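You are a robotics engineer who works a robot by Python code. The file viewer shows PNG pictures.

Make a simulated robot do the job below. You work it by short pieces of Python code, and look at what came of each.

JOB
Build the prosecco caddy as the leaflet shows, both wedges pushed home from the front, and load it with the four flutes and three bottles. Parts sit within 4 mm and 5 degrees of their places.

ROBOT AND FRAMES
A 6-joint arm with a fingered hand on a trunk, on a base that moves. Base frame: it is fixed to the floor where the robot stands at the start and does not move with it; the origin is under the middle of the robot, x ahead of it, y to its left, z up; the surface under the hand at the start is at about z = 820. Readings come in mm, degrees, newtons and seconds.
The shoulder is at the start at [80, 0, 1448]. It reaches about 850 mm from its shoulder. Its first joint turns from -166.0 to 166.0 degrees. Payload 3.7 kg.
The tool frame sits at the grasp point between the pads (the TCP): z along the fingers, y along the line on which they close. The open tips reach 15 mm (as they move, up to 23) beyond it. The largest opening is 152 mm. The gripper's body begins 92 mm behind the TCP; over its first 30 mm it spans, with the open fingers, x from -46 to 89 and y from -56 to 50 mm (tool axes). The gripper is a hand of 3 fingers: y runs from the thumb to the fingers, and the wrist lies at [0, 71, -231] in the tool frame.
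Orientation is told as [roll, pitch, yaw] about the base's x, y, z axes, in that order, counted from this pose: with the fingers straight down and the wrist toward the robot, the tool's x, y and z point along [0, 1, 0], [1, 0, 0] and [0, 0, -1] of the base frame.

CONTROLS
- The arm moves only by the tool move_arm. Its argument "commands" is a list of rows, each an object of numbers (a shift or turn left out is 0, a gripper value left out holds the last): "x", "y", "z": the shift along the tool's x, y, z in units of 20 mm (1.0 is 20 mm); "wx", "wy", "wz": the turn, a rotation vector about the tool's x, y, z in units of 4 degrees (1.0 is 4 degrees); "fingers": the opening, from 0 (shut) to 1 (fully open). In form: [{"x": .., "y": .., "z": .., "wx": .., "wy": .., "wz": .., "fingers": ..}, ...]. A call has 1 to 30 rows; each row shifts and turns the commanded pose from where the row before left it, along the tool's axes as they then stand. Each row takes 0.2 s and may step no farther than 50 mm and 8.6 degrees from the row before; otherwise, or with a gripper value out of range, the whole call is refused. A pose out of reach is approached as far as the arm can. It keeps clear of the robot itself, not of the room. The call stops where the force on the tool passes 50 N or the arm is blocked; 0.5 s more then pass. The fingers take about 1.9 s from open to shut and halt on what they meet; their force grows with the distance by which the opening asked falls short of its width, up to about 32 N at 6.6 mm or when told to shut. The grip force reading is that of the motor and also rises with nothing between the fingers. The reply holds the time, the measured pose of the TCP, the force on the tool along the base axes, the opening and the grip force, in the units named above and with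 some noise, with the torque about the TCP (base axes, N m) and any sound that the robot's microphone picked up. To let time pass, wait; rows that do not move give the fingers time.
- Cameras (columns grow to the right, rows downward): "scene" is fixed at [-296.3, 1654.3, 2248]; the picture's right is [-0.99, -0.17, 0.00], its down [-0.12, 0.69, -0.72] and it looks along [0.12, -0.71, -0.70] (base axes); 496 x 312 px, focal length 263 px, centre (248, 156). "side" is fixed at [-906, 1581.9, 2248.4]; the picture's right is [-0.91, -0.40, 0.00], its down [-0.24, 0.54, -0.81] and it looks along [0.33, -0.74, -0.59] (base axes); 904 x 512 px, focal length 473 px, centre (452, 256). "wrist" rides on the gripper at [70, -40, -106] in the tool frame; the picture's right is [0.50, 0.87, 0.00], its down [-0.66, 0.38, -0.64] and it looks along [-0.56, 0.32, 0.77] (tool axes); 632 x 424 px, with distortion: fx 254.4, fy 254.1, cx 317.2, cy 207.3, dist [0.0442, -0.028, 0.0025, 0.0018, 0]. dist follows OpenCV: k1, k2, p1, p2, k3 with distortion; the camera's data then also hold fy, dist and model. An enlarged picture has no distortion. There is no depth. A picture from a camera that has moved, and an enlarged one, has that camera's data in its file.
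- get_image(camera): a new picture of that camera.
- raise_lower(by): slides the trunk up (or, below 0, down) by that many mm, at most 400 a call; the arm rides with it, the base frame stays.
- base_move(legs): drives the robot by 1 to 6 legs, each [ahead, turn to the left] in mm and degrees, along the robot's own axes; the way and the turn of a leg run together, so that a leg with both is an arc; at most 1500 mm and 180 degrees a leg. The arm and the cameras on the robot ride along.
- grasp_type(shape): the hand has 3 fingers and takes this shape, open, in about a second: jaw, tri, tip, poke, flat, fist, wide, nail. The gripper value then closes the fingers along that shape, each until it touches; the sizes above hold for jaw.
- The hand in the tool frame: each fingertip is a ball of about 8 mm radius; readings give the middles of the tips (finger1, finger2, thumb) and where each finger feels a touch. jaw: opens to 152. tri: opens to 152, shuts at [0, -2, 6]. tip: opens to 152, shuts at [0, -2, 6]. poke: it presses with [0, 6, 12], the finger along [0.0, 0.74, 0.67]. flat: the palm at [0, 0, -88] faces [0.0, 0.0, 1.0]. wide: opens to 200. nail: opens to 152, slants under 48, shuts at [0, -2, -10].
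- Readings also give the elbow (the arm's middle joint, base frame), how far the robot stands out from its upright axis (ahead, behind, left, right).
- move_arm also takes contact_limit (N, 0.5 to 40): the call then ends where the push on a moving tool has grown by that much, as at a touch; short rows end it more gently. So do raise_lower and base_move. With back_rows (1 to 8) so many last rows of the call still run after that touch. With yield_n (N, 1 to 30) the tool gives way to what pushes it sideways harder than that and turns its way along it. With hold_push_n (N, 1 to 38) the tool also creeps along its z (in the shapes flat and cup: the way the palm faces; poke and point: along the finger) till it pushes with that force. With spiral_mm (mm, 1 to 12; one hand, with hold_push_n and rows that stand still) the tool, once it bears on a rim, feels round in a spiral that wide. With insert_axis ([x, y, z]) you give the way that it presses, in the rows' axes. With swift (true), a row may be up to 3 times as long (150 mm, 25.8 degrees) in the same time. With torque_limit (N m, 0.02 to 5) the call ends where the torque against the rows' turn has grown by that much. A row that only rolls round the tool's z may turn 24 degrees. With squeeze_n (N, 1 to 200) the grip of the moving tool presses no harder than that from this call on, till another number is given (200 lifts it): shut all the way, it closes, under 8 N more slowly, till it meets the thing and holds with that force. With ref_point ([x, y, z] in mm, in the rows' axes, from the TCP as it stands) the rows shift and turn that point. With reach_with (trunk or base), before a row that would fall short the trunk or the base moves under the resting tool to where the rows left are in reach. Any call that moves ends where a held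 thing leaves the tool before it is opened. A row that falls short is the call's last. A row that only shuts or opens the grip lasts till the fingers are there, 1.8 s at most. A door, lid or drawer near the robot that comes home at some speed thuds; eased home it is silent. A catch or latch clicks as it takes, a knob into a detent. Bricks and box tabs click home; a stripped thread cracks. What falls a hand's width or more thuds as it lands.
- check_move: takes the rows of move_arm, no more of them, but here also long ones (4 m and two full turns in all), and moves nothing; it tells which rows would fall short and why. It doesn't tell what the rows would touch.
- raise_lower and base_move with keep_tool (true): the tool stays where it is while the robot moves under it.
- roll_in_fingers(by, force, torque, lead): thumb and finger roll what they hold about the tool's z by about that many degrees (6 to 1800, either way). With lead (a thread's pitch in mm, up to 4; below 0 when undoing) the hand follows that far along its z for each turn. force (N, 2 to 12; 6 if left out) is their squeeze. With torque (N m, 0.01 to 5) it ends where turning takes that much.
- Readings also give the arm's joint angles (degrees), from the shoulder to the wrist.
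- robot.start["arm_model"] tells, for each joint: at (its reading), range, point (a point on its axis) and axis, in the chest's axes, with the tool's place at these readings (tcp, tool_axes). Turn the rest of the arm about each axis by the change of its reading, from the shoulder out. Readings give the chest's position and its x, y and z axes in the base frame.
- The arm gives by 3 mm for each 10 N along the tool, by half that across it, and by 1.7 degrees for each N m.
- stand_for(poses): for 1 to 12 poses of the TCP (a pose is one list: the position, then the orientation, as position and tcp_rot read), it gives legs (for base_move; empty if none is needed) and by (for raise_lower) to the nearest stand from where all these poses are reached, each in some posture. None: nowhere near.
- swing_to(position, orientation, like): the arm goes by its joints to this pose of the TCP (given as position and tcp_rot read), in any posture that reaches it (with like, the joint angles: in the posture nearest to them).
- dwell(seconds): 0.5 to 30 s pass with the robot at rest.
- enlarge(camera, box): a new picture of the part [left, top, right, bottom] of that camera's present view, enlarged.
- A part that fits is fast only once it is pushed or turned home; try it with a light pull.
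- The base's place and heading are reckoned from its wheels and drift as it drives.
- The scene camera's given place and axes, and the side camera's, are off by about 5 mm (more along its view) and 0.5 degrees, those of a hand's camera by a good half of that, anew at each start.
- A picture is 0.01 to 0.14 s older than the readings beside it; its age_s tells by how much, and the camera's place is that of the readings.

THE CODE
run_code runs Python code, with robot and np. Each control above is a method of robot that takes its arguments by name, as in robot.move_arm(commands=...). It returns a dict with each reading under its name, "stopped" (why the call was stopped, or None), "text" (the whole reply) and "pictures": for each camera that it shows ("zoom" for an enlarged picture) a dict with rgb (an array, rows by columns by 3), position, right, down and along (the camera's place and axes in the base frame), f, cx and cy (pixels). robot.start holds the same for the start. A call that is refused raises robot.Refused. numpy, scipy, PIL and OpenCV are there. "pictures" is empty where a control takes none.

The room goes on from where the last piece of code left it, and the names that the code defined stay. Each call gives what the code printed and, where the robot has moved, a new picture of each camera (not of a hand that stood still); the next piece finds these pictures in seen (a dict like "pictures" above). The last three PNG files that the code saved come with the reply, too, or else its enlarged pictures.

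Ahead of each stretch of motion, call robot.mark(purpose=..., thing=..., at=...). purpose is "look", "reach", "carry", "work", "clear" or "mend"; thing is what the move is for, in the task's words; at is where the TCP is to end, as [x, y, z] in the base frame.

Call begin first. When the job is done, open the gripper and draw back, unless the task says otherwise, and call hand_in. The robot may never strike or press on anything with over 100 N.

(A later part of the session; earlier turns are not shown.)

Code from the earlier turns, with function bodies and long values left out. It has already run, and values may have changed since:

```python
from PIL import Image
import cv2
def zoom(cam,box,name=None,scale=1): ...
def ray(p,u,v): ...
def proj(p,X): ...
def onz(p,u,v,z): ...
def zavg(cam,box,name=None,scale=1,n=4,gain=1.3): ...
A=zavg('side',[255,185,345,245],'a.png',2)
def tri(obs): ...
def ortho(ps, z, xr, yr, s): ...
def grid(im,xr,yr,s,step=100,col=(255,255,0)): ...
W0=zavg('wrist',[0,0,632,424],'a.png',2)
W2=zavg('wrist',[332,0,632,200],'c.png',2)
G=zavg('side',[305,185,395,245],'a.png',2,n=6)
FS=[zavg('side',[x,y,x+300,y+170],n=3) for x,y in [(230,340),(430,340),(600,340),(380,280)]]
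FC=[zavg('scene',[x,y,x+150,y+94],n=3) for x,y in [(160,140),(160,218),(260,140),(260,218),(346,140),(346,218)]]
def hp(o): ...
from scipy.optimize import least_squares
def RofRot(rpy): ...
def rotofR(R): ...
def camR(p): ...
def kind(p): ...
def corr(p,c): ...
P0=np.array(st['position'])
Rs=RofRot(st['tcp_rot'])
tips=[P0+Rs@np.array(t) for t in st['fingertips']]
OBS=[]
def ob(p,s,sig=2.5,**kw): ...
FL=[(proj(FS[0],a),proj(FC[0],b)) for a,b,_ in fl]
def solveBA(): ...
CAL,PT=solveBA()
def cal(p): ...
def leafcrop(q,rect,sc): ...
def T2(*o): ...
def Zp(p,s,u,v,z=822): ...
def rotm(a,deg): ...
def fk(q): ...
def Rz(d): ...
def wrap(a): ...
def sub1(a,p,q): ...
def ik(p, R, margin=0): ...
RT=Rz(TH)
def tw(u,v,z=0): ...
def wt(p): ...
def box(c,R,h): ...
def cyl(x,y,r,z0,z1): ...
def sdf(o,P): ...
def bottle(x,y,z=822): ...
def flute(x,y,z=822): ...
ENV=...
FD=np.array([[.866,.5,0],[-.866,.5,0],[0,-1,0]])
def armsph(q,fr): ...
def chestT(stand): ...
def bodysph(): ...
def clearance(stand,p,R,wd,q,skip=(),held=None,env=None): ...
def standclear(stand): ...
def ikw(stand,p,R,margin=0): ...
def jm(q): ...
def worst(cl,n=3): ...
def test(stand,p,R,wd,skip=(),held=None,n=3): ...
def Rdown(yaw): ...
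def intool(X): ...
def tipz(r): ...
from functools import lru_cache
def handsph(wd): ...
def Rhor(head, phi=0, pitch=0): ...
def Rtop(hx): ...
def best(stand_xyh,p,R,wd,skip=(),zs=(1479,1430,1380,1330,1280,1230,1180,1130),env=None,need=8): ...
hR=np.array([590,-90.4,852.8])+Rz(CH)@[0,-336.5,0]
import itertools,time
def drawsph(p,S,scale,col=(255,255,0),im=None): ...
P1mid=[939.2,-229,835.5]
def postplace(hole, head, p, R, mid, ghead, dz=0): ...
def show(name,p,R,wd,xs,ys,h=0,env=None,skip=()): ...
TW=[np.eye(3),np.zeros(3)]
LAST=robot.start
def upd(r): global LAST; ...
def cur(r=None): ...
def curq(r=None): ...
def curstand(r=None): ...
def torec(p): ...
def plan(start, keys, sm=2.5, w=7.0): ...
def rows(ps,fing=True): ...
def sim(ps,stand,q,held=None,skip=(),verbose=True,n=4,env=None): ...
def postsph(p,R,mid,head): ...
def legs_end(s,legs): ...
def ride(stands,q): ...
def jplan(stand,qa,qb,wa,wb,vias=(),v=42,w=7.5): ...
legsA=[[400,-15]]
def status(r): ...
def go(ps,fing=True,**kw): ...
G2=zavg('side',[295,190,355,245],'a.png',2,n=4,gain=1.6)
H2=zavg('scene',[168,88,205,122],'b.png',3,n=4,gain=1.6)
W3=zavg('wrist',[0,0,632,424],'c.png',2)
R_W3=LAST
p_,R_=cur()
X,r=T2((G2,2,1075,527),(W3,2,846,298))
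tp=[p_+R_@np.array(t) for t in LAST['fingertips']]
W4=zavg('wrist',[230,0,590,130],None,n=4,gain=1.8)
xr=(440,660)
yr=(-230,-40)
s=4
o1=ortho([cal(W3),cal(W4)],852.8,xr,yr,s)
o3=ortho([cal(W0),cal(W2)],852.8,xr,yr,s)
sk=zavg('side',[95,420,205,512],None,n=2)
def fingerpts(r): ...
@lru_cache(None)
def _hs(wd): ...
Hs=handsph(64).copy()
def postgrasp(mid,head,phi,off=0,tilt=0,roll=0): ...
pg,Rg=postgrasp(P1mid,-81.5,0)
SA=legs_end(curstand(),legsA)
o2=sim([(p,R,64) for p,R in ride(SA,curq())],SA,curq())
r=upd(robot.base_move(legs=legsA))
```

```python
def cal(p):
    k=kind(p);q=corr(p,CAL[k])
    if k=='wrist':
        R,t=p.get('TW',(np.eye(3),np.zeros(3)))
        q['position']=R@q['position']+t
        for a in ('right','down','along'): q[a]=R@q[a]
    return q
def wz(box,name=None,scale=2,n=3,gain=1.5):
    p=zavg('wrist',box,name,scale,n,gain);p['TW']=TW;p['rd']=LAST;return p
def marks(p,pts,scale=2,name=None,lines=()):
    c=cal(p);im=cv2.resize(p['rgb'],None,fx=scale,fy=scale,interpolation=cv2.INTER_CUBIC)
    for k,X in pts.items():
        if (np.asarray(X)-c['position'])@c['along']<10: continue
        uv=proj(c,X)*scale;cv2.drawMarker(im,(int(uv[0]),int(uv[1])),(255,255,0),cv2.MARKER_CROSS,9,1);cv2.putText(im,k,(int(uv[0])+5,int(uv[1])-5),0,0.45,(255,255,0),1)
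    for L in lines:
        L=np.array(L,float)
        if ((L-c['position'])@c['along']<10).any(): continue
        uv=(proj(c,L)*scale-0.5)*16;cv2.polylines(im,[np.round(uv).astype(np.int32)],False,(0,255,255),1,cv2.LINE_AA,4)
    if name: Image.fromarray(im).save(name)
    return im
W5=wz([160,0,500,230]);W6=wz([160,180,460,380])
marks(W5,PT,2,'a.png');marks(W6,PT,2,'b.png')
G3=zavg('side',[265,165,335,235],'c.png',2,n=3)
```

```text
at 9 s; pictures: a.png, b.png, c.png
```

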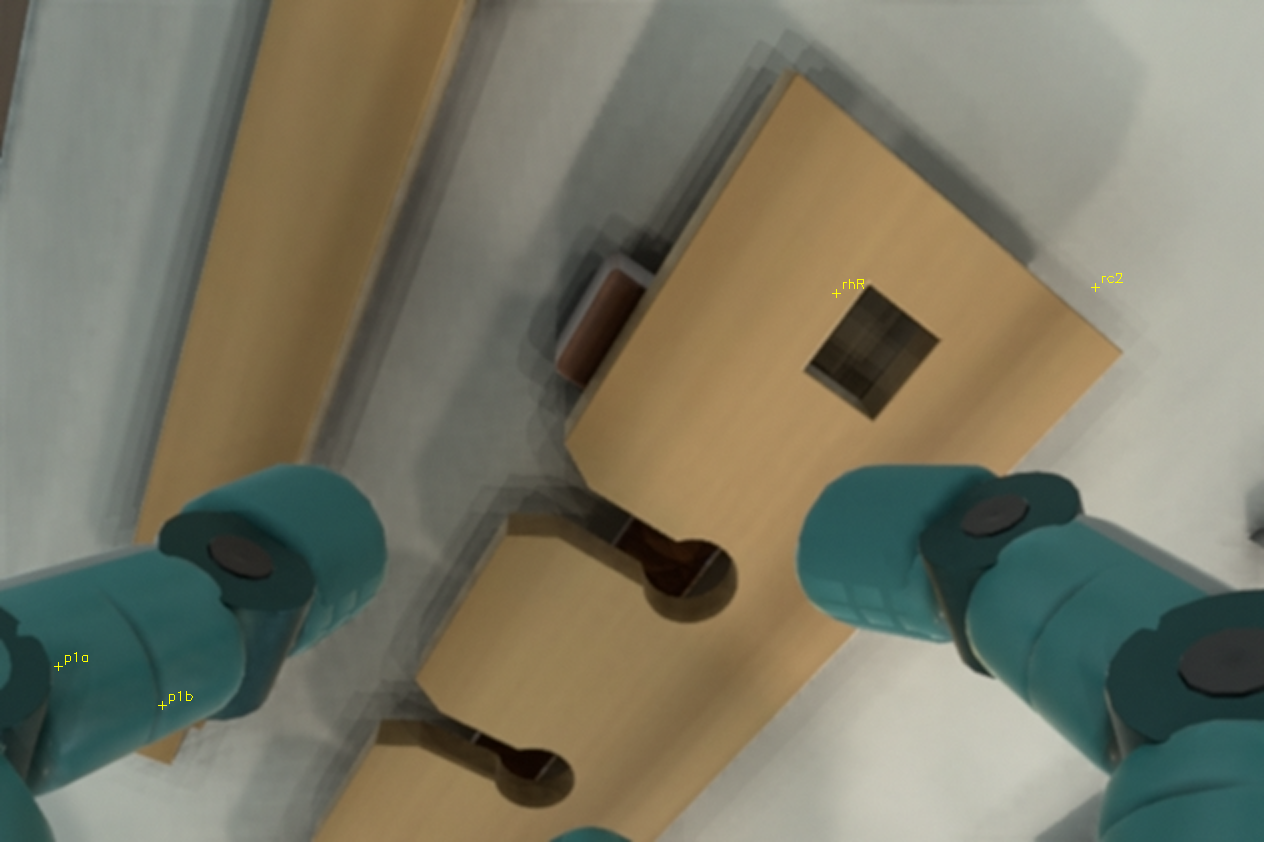

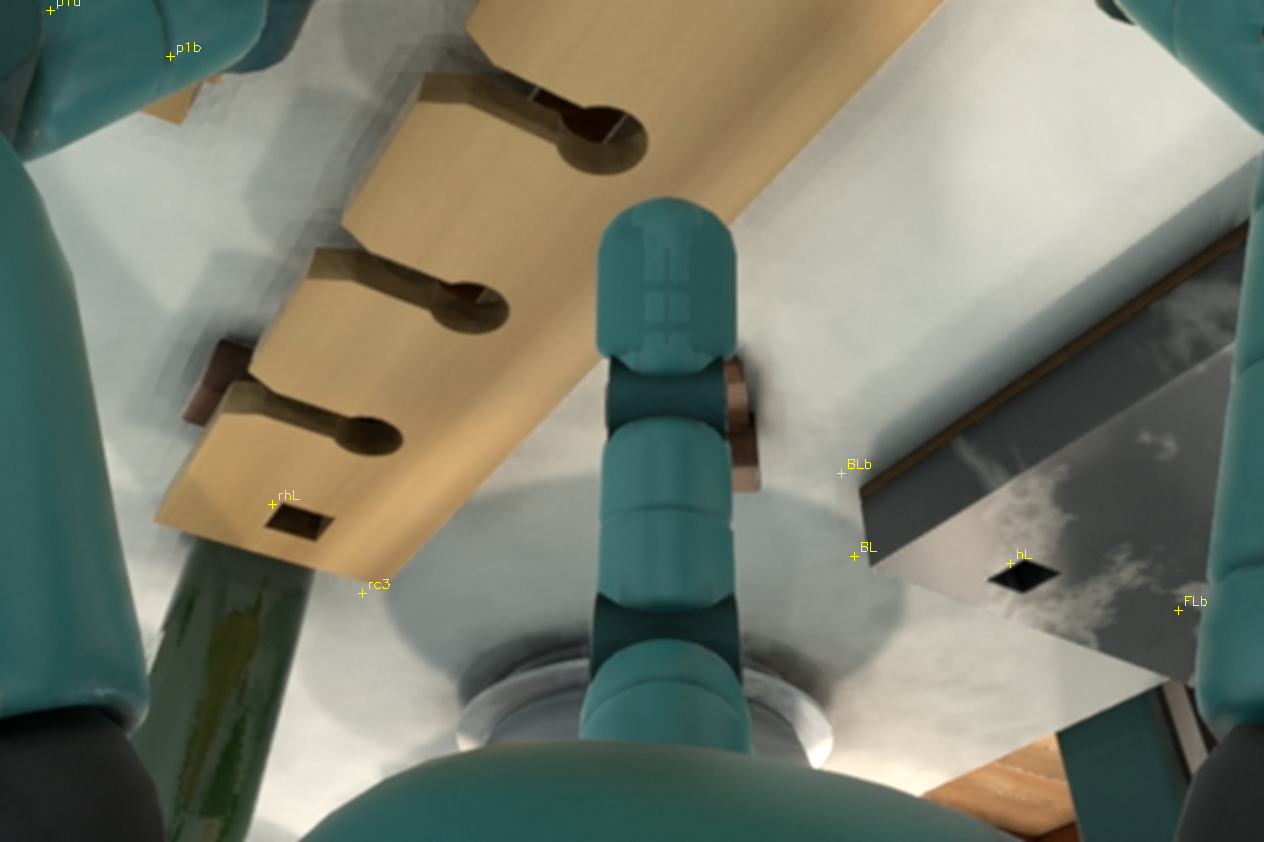

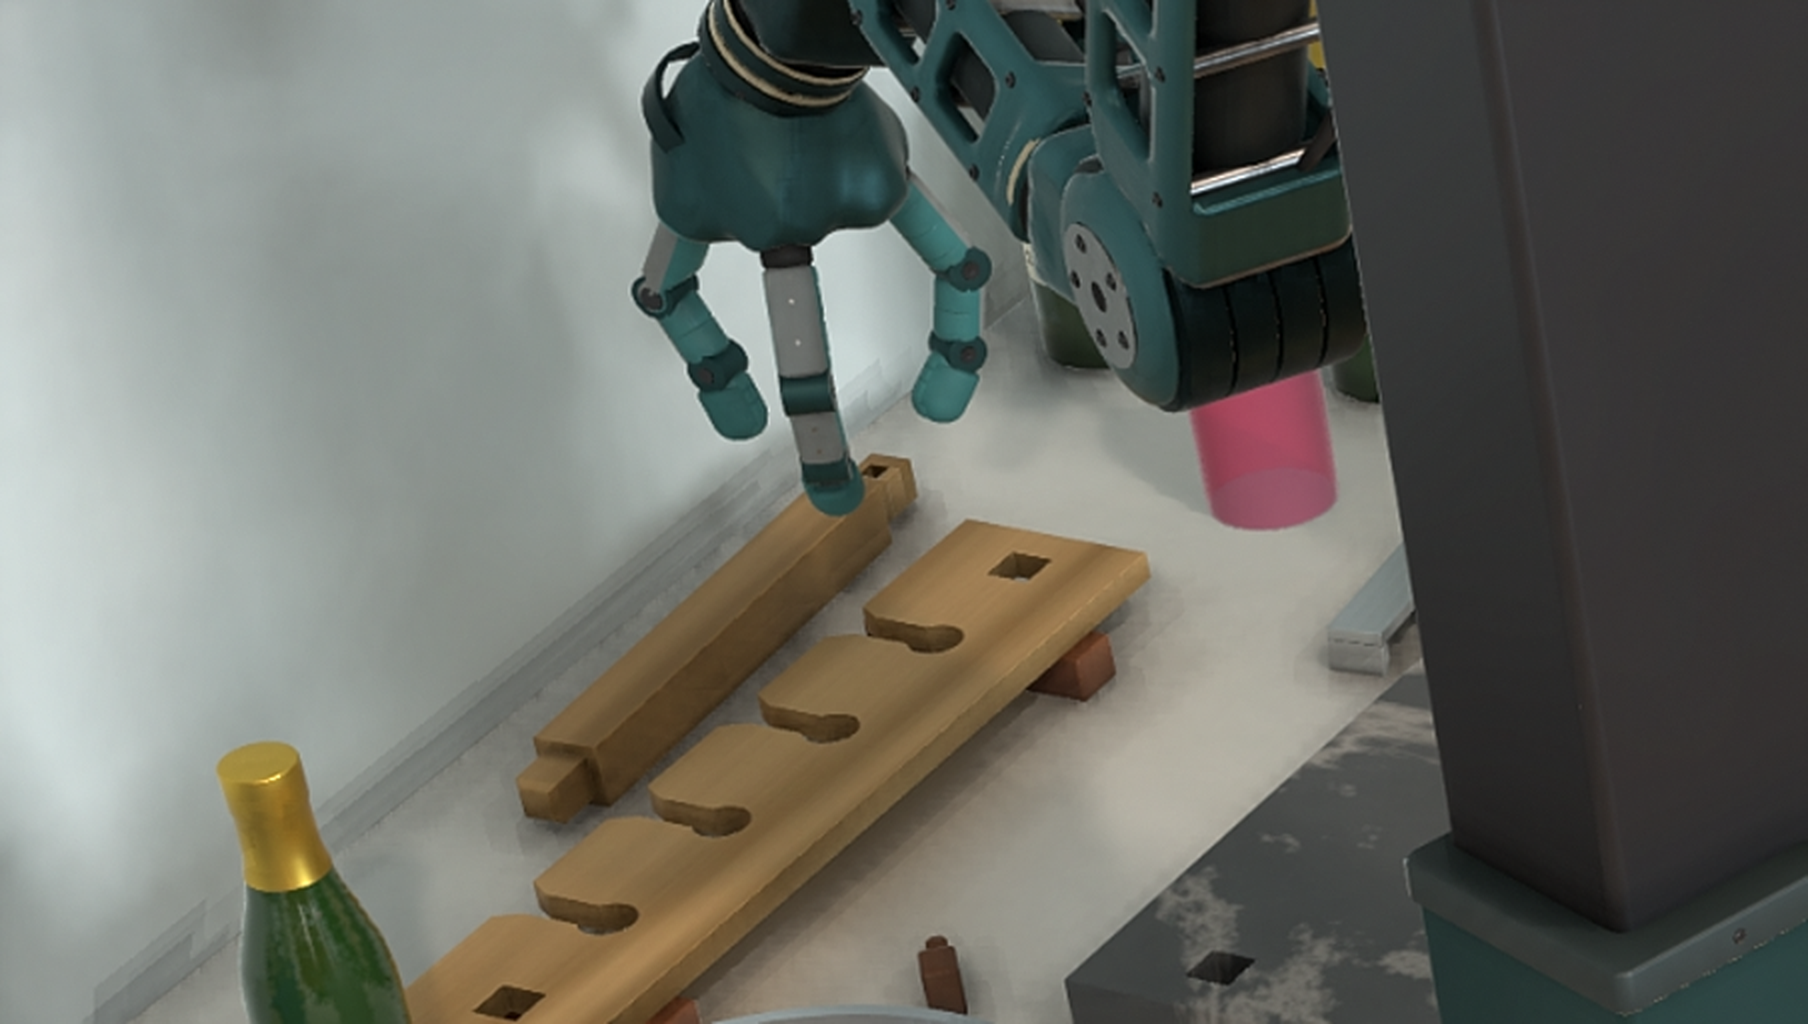

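```python
STN=[0];STA={0:np.zeros(3)};STC={0:np.zeros(3)}
def stT(k,v=None):
    v=STA[k] if v is None else v;R=Rz(v[2]);c=STC[k];return R,c-R@c+[v[0],v[1],0]
def newstation():
    global TW
    k=max(STA)+1;c=np.array(LAST['chest position'])*[1,1,0];STC[k]=c
    d=TW[0]@c+TW[1]-c;STA[k]=np.array([d[0],d[1],np.degrees(np.arctan2(TW[0][1,0],TW[0][0,0]))]);STN[0]=k;TW=list(stT(k));return k
def xf(q,R,t):
    q=dict(q);q['position']=R@q['position']+t
    for a in ('right','down','along'): q[a]=R@q[a]
    return q
def cal(p):
    k=kind(p);q=corr(p,CAL[k])
    return xf(q,*stT(p.get('st',0))) if k=='wrist' else q
def wz(box,name=None,scale=2,n=3,gain=1.5):
    p=zavg('wrist',box,name,scale,n,gain);p['st']=STN[0];p['rd']=LAST;return p
TIPOBS=[]
def obtips(p,s,sig=4,rd=None,**kw):
    rd=rd or LAST
    for k,(u,v) in kw.items():
        X=np.array(rd['position'])+RofRot(rd['tcp_rot'])@np.array(rd['fingertips'][{'f1':0,'f2':1,'th':2}[k]])
        TIPOBS.append((X,STN[0],p,u/s,v/s,sig/s))
PLANES={'plate':['wL','wM','wR','hL','BL','BR','FR','hR'],'table':['FLb','BLb','pk1','pk2'],'rail':['rhL','rhR','rc1','rc2','rc4']}
def solveBA(pr=True):
    global CAL,PT,TW,ZP
    cnt={}
    for o in OBS: cnt[o[0]]=cnt.get(o[0],0)+1
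    inpl={n for v in PLANES.values() for n in v}
    names=sorted(n for n in cnt if cnt[n]>1 or n in inpl);ks=[k for k in STA if k];pl=list(PLANES)
    Z0={'plate':852.8,'table':822.2,'rail':851}
    X0={}
    for n in names:
        oo=[(cal(o[1]),o[2],o[3]) for o in OBS if o[0]==n]
        X0[n]=PT[n] if n in PT else (tri(oo)[0] if len(oo)>1 else onz(*oo[0],[Z0[k] for k in pl if n in PLANES[k]][0]))
    n0=18+len(pl);n1=n0+3*len(ks)
    def unpack(x): return {'side':x[:6],'scene':x[6:12],'wrist':x[12:18]},dict(zip(pl,x[18:n0])),{0:np.zeros(3),**dict(zip(ks,x[n0:n1].reshape(-1,3)))},dict(zip(names,x[n1:].reshape(-1,3)))
    U1=np.array([a for a,b in FL]);U2=np.array([b for a,b in FL])
    def floor(p,U):
        d=p['along']+np.outer((U[:,0]-p['cx'])/p['f'],p['right'])+np.outer((U[:,1]-p['cy'])/p['f'],p['down']);return (p['position']-d*(p['position'][2]/d[:,2:]))[:,:2]
    kinds={}
    def res(x,pr=False):
        c,Z,S,X=unpack(x);r=[];cache={};Ts={k:stT(k,S[k]) for k in S}
        def cam(p):
            if id(p) not in cache:
                if id(p) not in kinds: kinds[id(p)]=kind(p)
                k=kinds[id(p)];q=corr(p,c[k]);cache[id(p)]=xf(q,*Ts[p.get('st',0)]) if k=='wrist' else q
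            return cache[id(p)]
        for n,p,u,v,s in OBS:
            if n not in X: continue
            e=(proj(cam(p),X[n])-[u,v])/s; r+=list(e)
            if pr and np.abs(e).max()>2: print(n,kind(p),p.get('st',''),e)
        for Y,k,p,u,v,s in TIPOBS:
            e=(proj(cam(p),Ts[k][0]@Y+Ts[k][1])-[u,v])/s;r+=list(e)
            if pr and np.abs(e).max()>2: print('tip',k,kind(p),e)
        for k,t in zip(['f1','f2','th'],tips): r+=list((X[k]-t)/1.0)
        r+=list((floor(cam(FS[0]),U1)-floor(cam(FC[0]),U2)).ravel())
        for k in pl: r+=[(X[n][2]-Z[k])/0.3 for n in PLANES[k] if n in X]
        r.append((X['lf'][2]-Z['table']-2)/1.5)
        for k,(a,b) in {'side':(5,.5),'scene':(5,.5),'wrist':(2,.3)}.items(): r+=list(c[k]/np.array([a,a,2*a,b,b,b]))
        for k in ks: r+=list((S[k]-STA[k])/[50,50,5])
        return np.array(r)
    x0=np.concatenate([CAL['side'],CAL['scene'],CAL['wrist'],[Z0[k] for k in pl]]+[STA[k] for k in ks]+[X0[n] for n in names])
    s=least_squares(res,x0,loss='soft_l1',max_nfev=15,x_scale='jac');res(s.x,pr)
    CAL,ZP,S,X=unpack(s.x);PT.update(X);STA.update(S);TW=list(stT(STN[0]))
    print('cost',round(s.cost,1),len(s.fun),ZP,'\n',CAL,'\n',STA)
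newstation();W5['st']=W6['st']=1
ob(W5,2,4,rhR=(871,355),rc1=(800,73),rc2=(1122,351))
ob(W6,2,3,rhL=(299,522),BL=(871,567),hL=(1023,576),rc4=(156,521))
obtips(G3,2,th=(740,415),f2=(833,488),f1=(942,397))
ob(H2,3,2,hR=(920,358))
ob(W3,2,5,wL=(985,62)) if False else None
t0=time.time();solveBA();print(time.time()-t0)
for k in ('hL','hR','rhL','rhR','rc1','rc2','rc4','p1a','p1b','p1h'): print(k,PT[k])
xr=(760,1010);yr=(-380,-90);s=4
Image.fromarray(np.hstack([grid(ortho([cal(W5)],848.3,xr,yr,s),xr,yr,s,50),grid(ortho([cal(A)],848.3,xr,yr,s),xr,yr,s,50)])).save('a.png')
```

```text
BLb scene  [0.55 2.42]
tip 1 side [-3.25  0.43]
cost 28.8 336 {'plate': np.float64(852.5227445353229), 'table': np.float64(822.2020110038029), 'rail': np.float64(852.0469473679213)} 
 {'side': array([-2.08, -3.14,  0.59, -0.28,  0.23, -0.03]), 'scene': array([ 0.8 , -2.09, -5.63, -0.04, -0.12, -0.2 ]), 'wrist': array([-0.58,  0.66,  1.97, -0.23, -0.07, -0.18])} 
 {0: array([0., 0., 0.]), 1: array([10.85, -5.89,  0.36])}
7.721012353897095
hL [590.03 -90.85 852.56]
hR [ 610.26 -425.86  852.53]
rhL [814.01  33.45 852.13]
rhR [ 842.76 -301.19  852.11]
rc1 [ 886.25 -324.3   851.99]
rc2 [ 803.79 -331.35  851.99]
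rc4 [852.21  64.21 852.04]
p1a [ 936.03 -121.52  847.91]
p1b [ 910.2  -125.49  848.25]
p1h [ 954.54 -349.23  846.16]
at 9 s; pictures: none, as the robot has not moved
```

```python
xr=(780,1010);yr=(-380,-90);s=3.3
Image.fromarray(np.hstack([grid(ortho([cal(W5)],848.3,xr,yr,s),xr,yr,s,50),grid(ortho([cal(A)],848.3,xr,yr,s),xr,yr,s,50)])).save('a.png')
P1mid=[938.8,-229,836]
pg,Rg=postgrasp(P1mid,-81.5,0)
ps=plan((*cur(),66),[(pg+[-3,0,55],Rg,66,30),(pg,Rg,66,14)],sm=2.5)
o=sim(ps,curstand(),curq(),n=5)
```

```text
rows 9 max step 7 jm 27 min|q5| 48 q0 [ 11.  14.  93.  23. -74. 145.] q1 [  5.  23.  57.  26. -48. 138.]
   [('table/fing', 6, 9), ('wall/fing', 10, 9), ('rail/fing', 13, 9), ('wall/hand', 24, 9), ('column/arm', 69, 0)]
at 9 s; pictures: a.png
```

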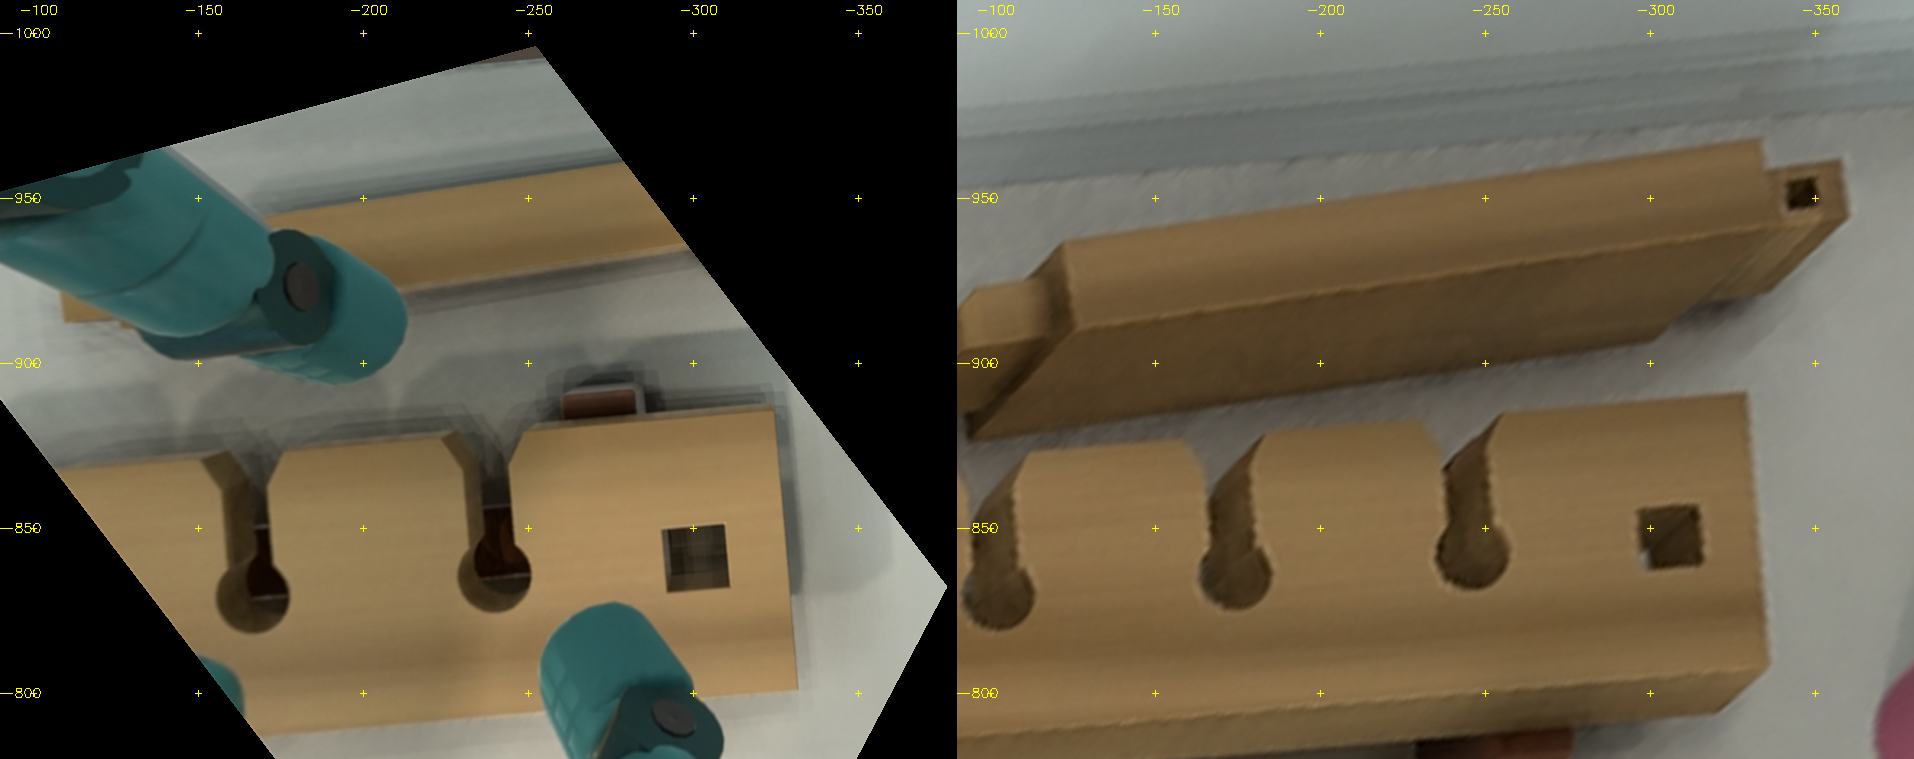

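```python
P1mid=[939.4,-229,836]
pg,Rg=postgrasp(P1mid,-81.5,0)
ps=plan((*cur(),66),[(pg+[-3,0,55],Rg,66,30),(pg,Rg,66,14)],sm=2.5)
robot.mark(purpose='reach',thing='first post',at=torec(pg))
r=go(ps);print(r['fingertips'])
W7=wz([60,0,572,340],'a.png')
G4=zavg('side',[265,175,325,235],'b.png',2,n=2)
```

```text
stop: None | p [ 930.  -229.9  845.2] rot [  -0.1   -0.2 -171.3] w 64.6 g 0.0 F [-0.5, 0.0, 0.4] T [-0.02, -0.02, 0.0] q [  5.  23.  58.  26. -49. 138.] stand [ 392.3  -62.5  -16.4 1447.9]
  err [-2.2  0.2  3.2] [0.1 0.2 0.2]
[[34.8, 20.3, 6.9], [-34.8, 19.9, 6.9], [0.2, -41.1, 6.1]]
at 11 s; pictures: scene, wrist, side, a.png, b.png
```

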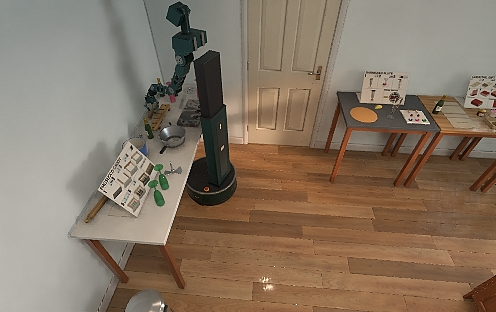

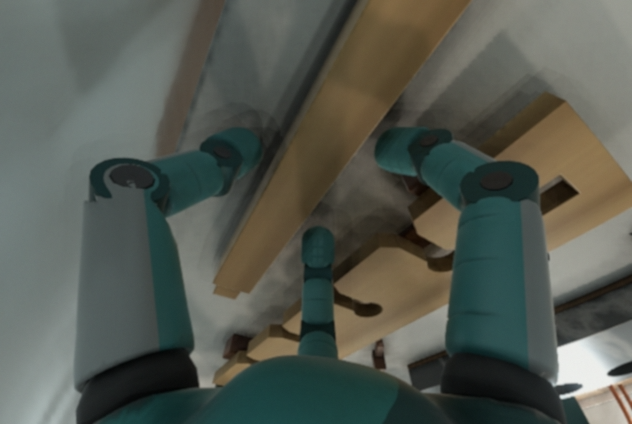

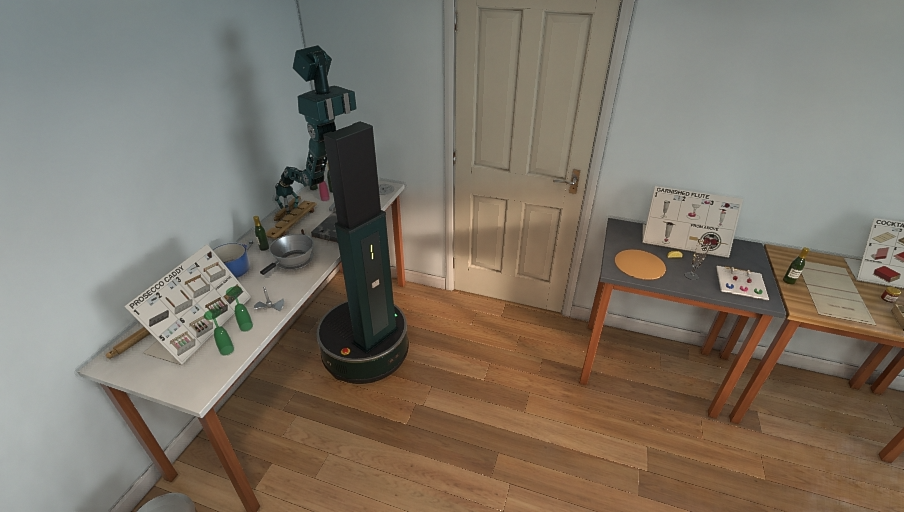

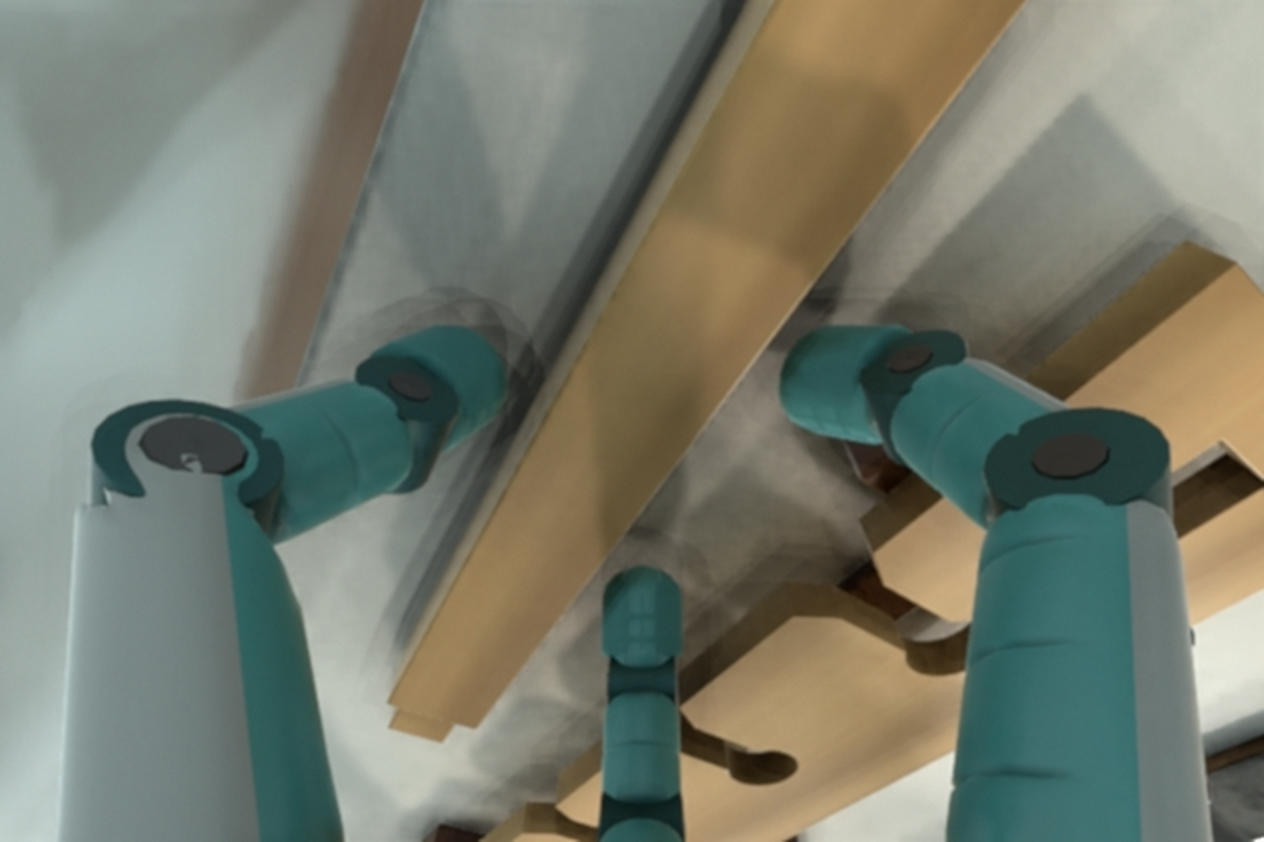

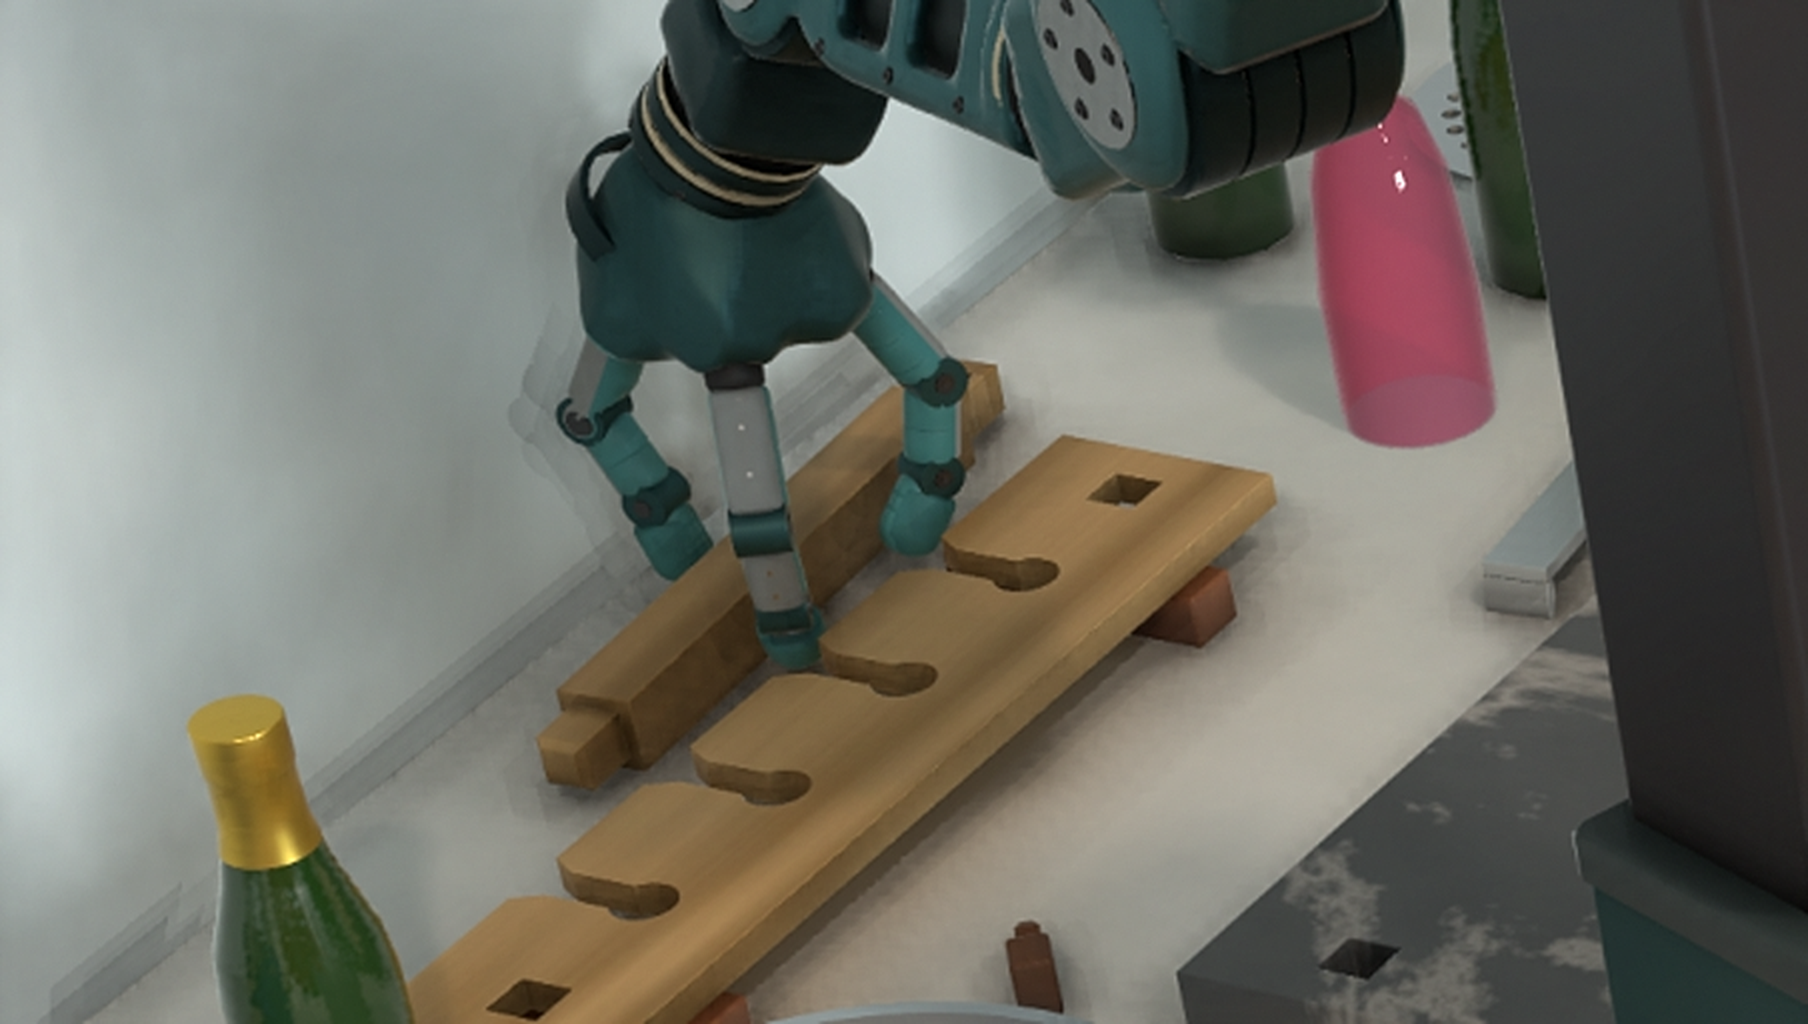

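```python
r=robot.get_image(camera='wrist');print(r.keys());print(r['text'])
p_,R_=np.array(LAST['position']),RofRot(LAST['tcp_rot'])
np.set_printoptions(precision=3)
print(R_.T@(W7['position']-p_),R_.T@(r['pictures']['wrist']['position']-p_),R_.T@(LAST['pictures']['wrist']['position']-p_))
print(R_.T@camR(W7),'\n',Rs.T@camR(W0))
np.set_printoptions(precision=2)
c7=cal(W7);print(onz(c7,388/2,702/2,848.3),onz(c7,476/2,727/2,848.3),onz(c7,1025/2,0,848.3),onz(c7,777/2,0,848.3))
```

```text
dict_keys(['stopped', 'text', 'taken', 'pictures'])
taken
Traceback (most recent call last):
  File "code33", line 5, in <module>
    print(R_.T@(W7['position']-p_),R_.T@(r['pictures']['wrist']['position']-p_),R_.T@(LAST['pictures']['wrist']['position']-p_))
                                                                                      ~~~~~~~~~~~~~~~~^^^^^^^^^
KeyError: 'wrist'
at 11 s; pictures: none, as the robot has not moved
```

```python
print(LAST['pictures'].keys(),seen.keys())
np.set_printoptions(precision=3)
print(R_.T@(W7['position']-p_),R_.T@(r['pictures']['wrist']['position']-p_),Rs.T@(W0['position']-P0))
for w_ in (W3,W5):
    rd=w_.get('rd',R_W3);print(RofRot(rd['tcp_rot']).T@(w_['position']-rd['position']))
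print(R_.T@camR(W7),'\n',Rs.T@camR(W0))
np.set_printoptions(precision=2)
c7=cal(W7);print(onz(c7,388/2,702/2,848.3),onz(c7,476/2,727/2,848.3),onz(c7,1025/2,0,848.3),onz(c7,777/2,0,848.3))
print(robot.check_move(commands=[{'x':0}])['text'])
```

```text
dict_keys([]) dict_keys(['scene', 'wrist', 'side'])
[  70.964  -37.759 -106.156] [  70.964  -37.759 -106.156] [  70.9  -40.3 -106.3]
[  69.563  -41.985 -106.454]
[  69.564  -39.013 -108.064]
[[ 0.498 -0.664 -0.558]
 [ 0.867  0.38   0.322]
 [-0.002 -0.644  0.765]] 
 [[ 0.498 -0.663 -0.558]
 [ 0.867  0.382  0.32 ]
 [ 0.001 -0.644  0.765]]
[ 937.21 -125.93  848.3 ] [ 910.97 -129.92  848.3 ] [ 939.26 -322.15  848.3 ] [ 963.62 -302.71  848.3 ]
every row is in reach
fingertips at the last pose, as now bent (base frame): [[903.0, -265.0, 836.0], [893.0, -196.0, 836.0], [959.0, -222.0, 837.0]]
at 11 s; pictures: scene, wrist, side
```

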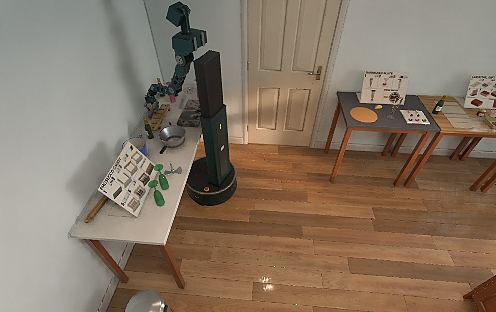

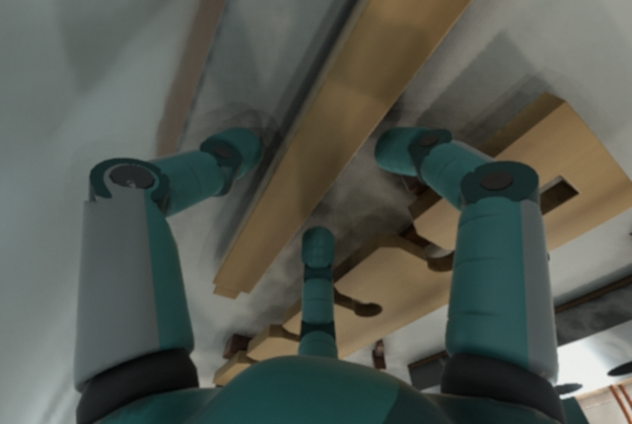

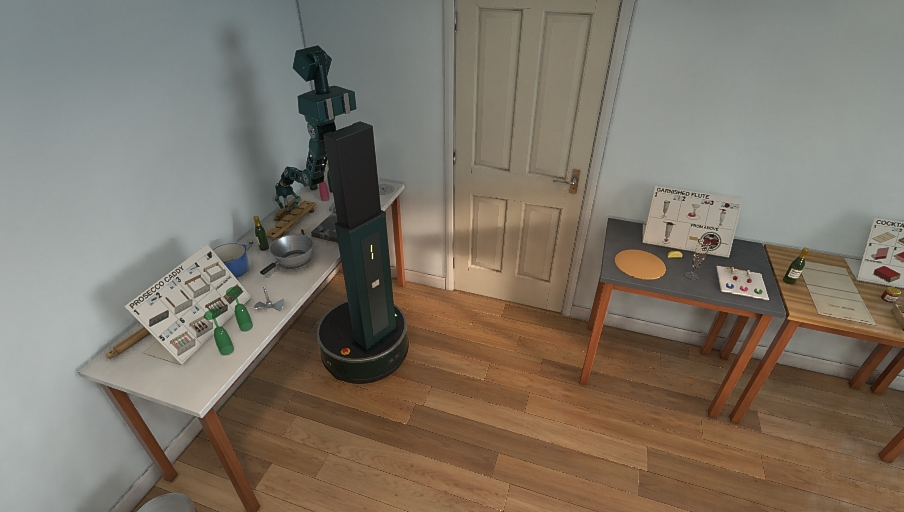

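```python
def settle(t=0.5):
    r=upd(robot.dwell(seconds=t));status(r);return r
r=settle();print(r['text'])
w_=robot.get_image(camera='wrist')['pictures']['wrist']
print(RofRot(r['tcp_rot']).T@(w_['position']-r['position']))
```

```text
stop: None | p [ 930.1 -230.   845.4] rot [  -0.1   -0.2 -171.4] w 64.6 g 0.0 F [-0.1, -0.1, -0.2] T [0.03, -0.02, 0.03] q [  5.  23.  58.  26. -49. 138.] stand [ 392.5  -62.6  -16.4 1447.9]
time_s: 11.8
position: [918.2, -227.4, 845.4]
tcp_rot: [-0.1, -0.2, -171.8]
wrist_force: [-0.1, -0.1, -0.2]
mean force: [-0.3, -0.04, 0.14]
ft_torque: [0.03, -0.02, 0.03]
width: 64.6
grip_force: 0.0
shape: jaw
fingertips: [[34.8, 20.3, 6.9], [-34.8, 19.9, 6.9], [0.2, -41.1, 6.1]]
joint angles: [5.4, 23.3, 0.0, 58.3, 25.6, -48.9, 138.3]
elbow: [611.4, -143.0, 1150.7]
trunk travel left (down, up): [-809.0, 31.0]
robot x, y, heading: [383.5, -56.3, -16.6]
stands out: [655.0, 268.0, 304.0, 304.0]
chest position: [381.6, -56.7, 1447.9]
chest axes: [[0.9576, -0.2882, 0.0], [0.2882, 0.9576, 0.0], [0.0, 0.0, 1.0]]
[  70.88  -37.78 -106.16]
at 12 s; pictures: scene, wrist, side
```

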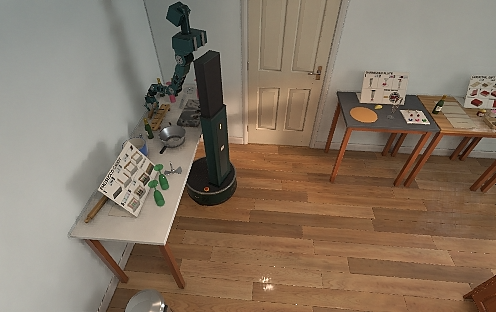

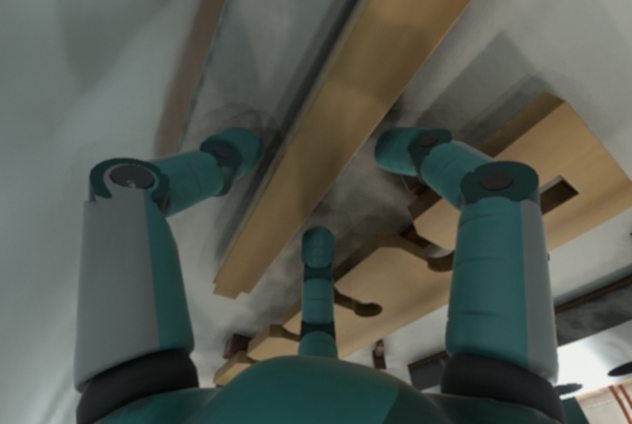

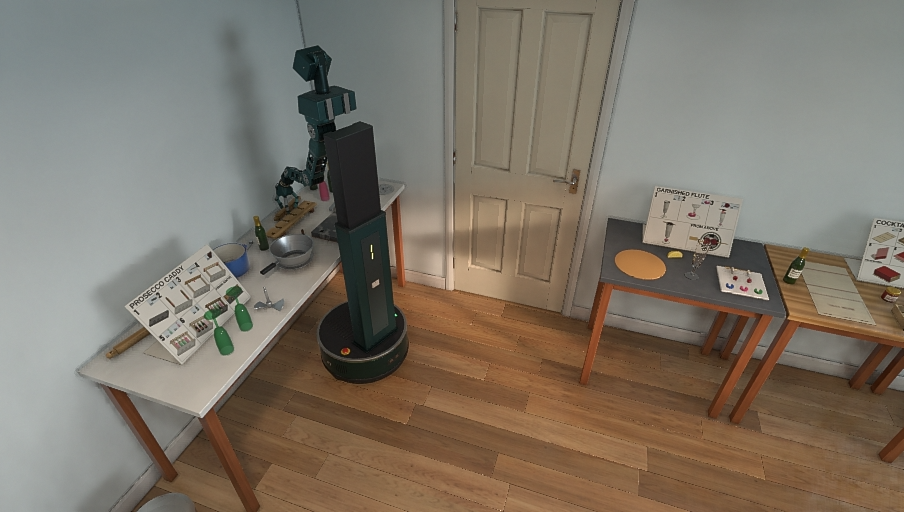

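```python
p_,R_=cur()
rw=rows([(p_,R_,66),(p_+[2,0,-3],R_,60)])+[{'fingers':0.0}]
robot.mark(purpose='reach',thing='first post',at=torec(p_+[2,0,-3]))
r=upd(robot.move_arm(commands=rw));print(r['text'])
W8=wz([60,0,572,340],'a.png')
```

```text
time_s: 13.7
position: [920.2, -228.1, 841.7]
tcp_rot: [-0.1, -0.2, -171.8]
wrist_force: [-0.7, -0.3, 0.2]
ft_torque: [0.0, -0.02, 0.0]
width: 36.8
grip_force: 0.0
shape: jaw
fingertips: [[19.5, 11.1, 6.1], [-18.9, 11.1, 5.7], [0.3, -32.0, 5.8]]
touch: [[19.8, 3.9, 5.5], [-18.7, 2.6, 5.8], [-0.1, -24.8, 6.3]]
joint angles: [5.3, 24.1, 0.0, 56.2, 26.0, -47.6, 137.7]
elbow: [617.4, -144.8, 1150.9]
joints allow a turn about the tool's z of: [20.0, -50.0]
trunk travel left (down, up): [-809.0, 31.0]
robot x, y, heading: [383.5, -56.3, -16.6]
stands out: [657.0, 268.0, 304.0, 304.0]
chest position: [381.6, -56.6, 1447.9]
chest axes: [[0.9576, -0.2882, 0.0], [0.2882, 0.9576, 0.0], [0.0, 0.0, 1.0]]
at 14 s; pictures: scene, wrist, side, a.png
```

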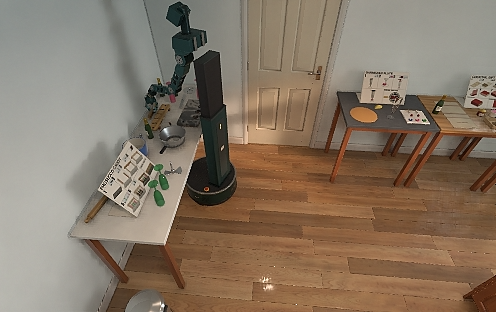

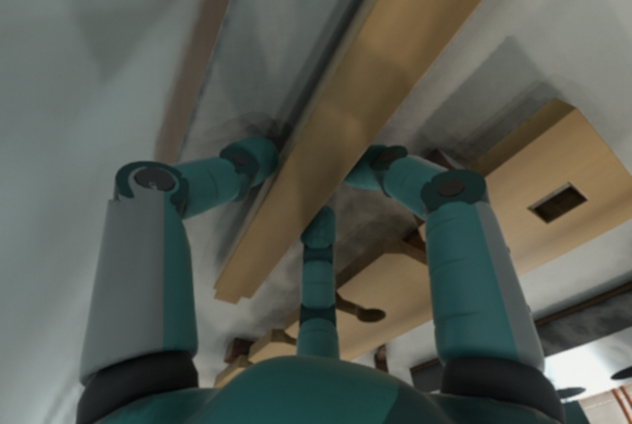

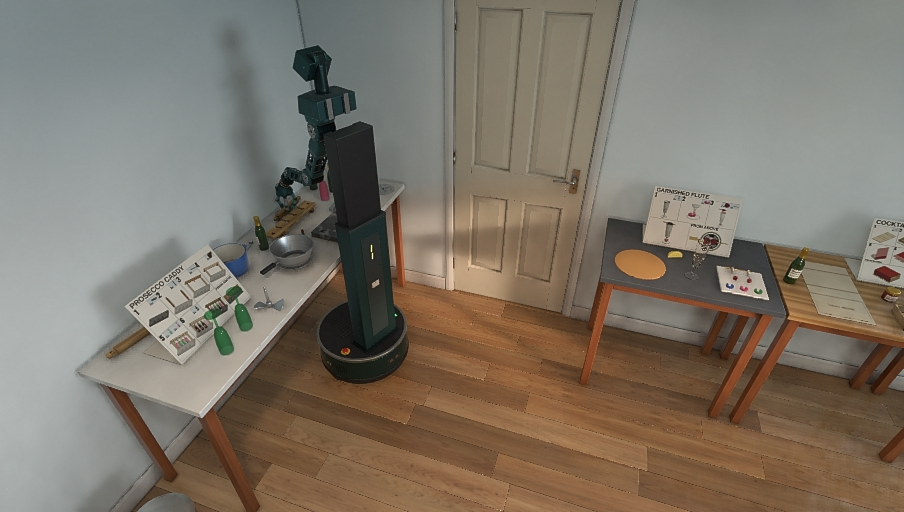

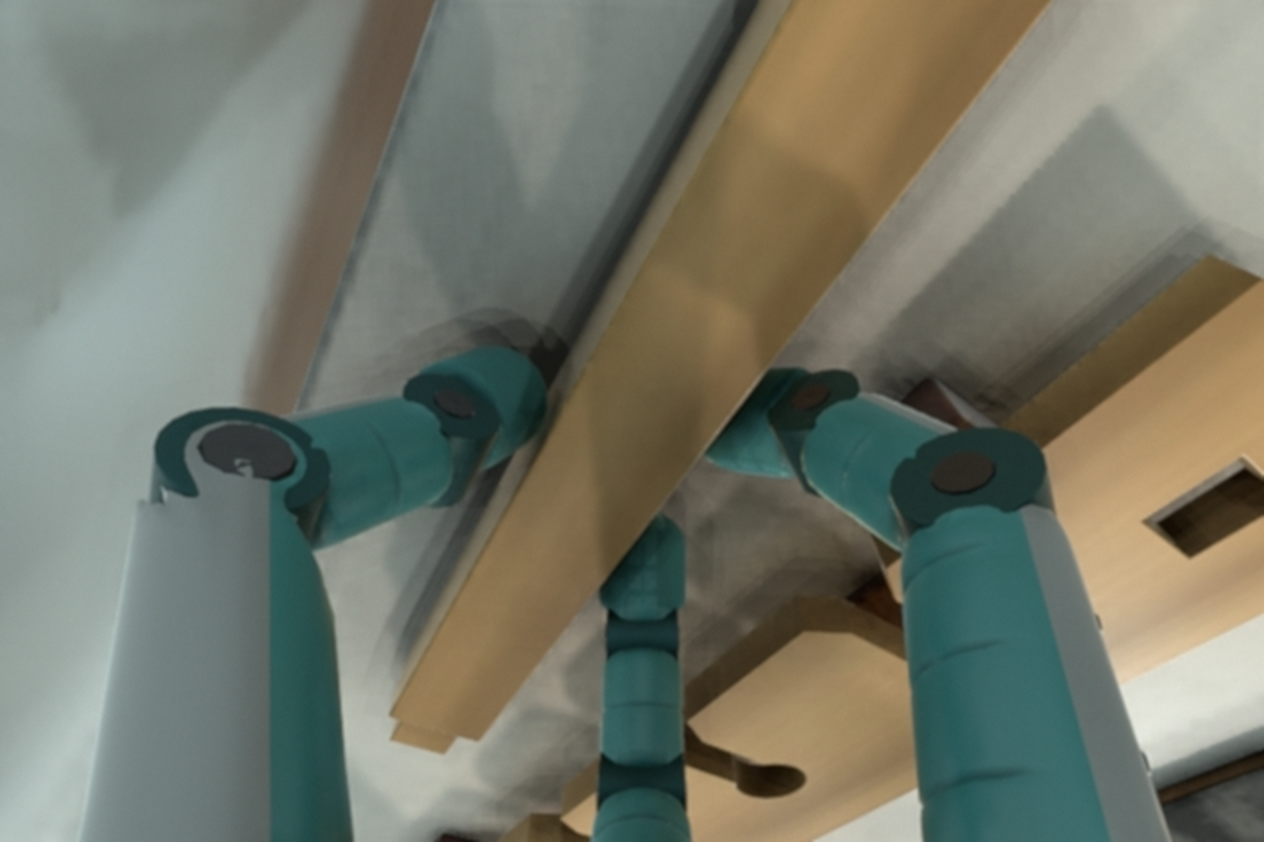

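```python
r=settle();print(r['fingertips'],r.get('touch'))
```

```text
stop: None | p [ 932.  -230.4  841.9] rot [  -0.1   -0.2 -171.3] w 34.5 g 11.2 F [0.2, 0.2, 0.6] T [-0.01, 0.02, -0.01] q [  5.  24.  56.  26. -48. 138.] stand [ 392.3  -62.5  -16.4 1447.9]
[[21.5, 12.1, 6.5], [-15.2, 9.4, 7.1], [-0.2, -33.2, 6.2]] [None, [-15.6, 2.2, 6.7], [-0.8, -26.3, 7.5]]
at 14 s; pictures: scene, wrist, side
```

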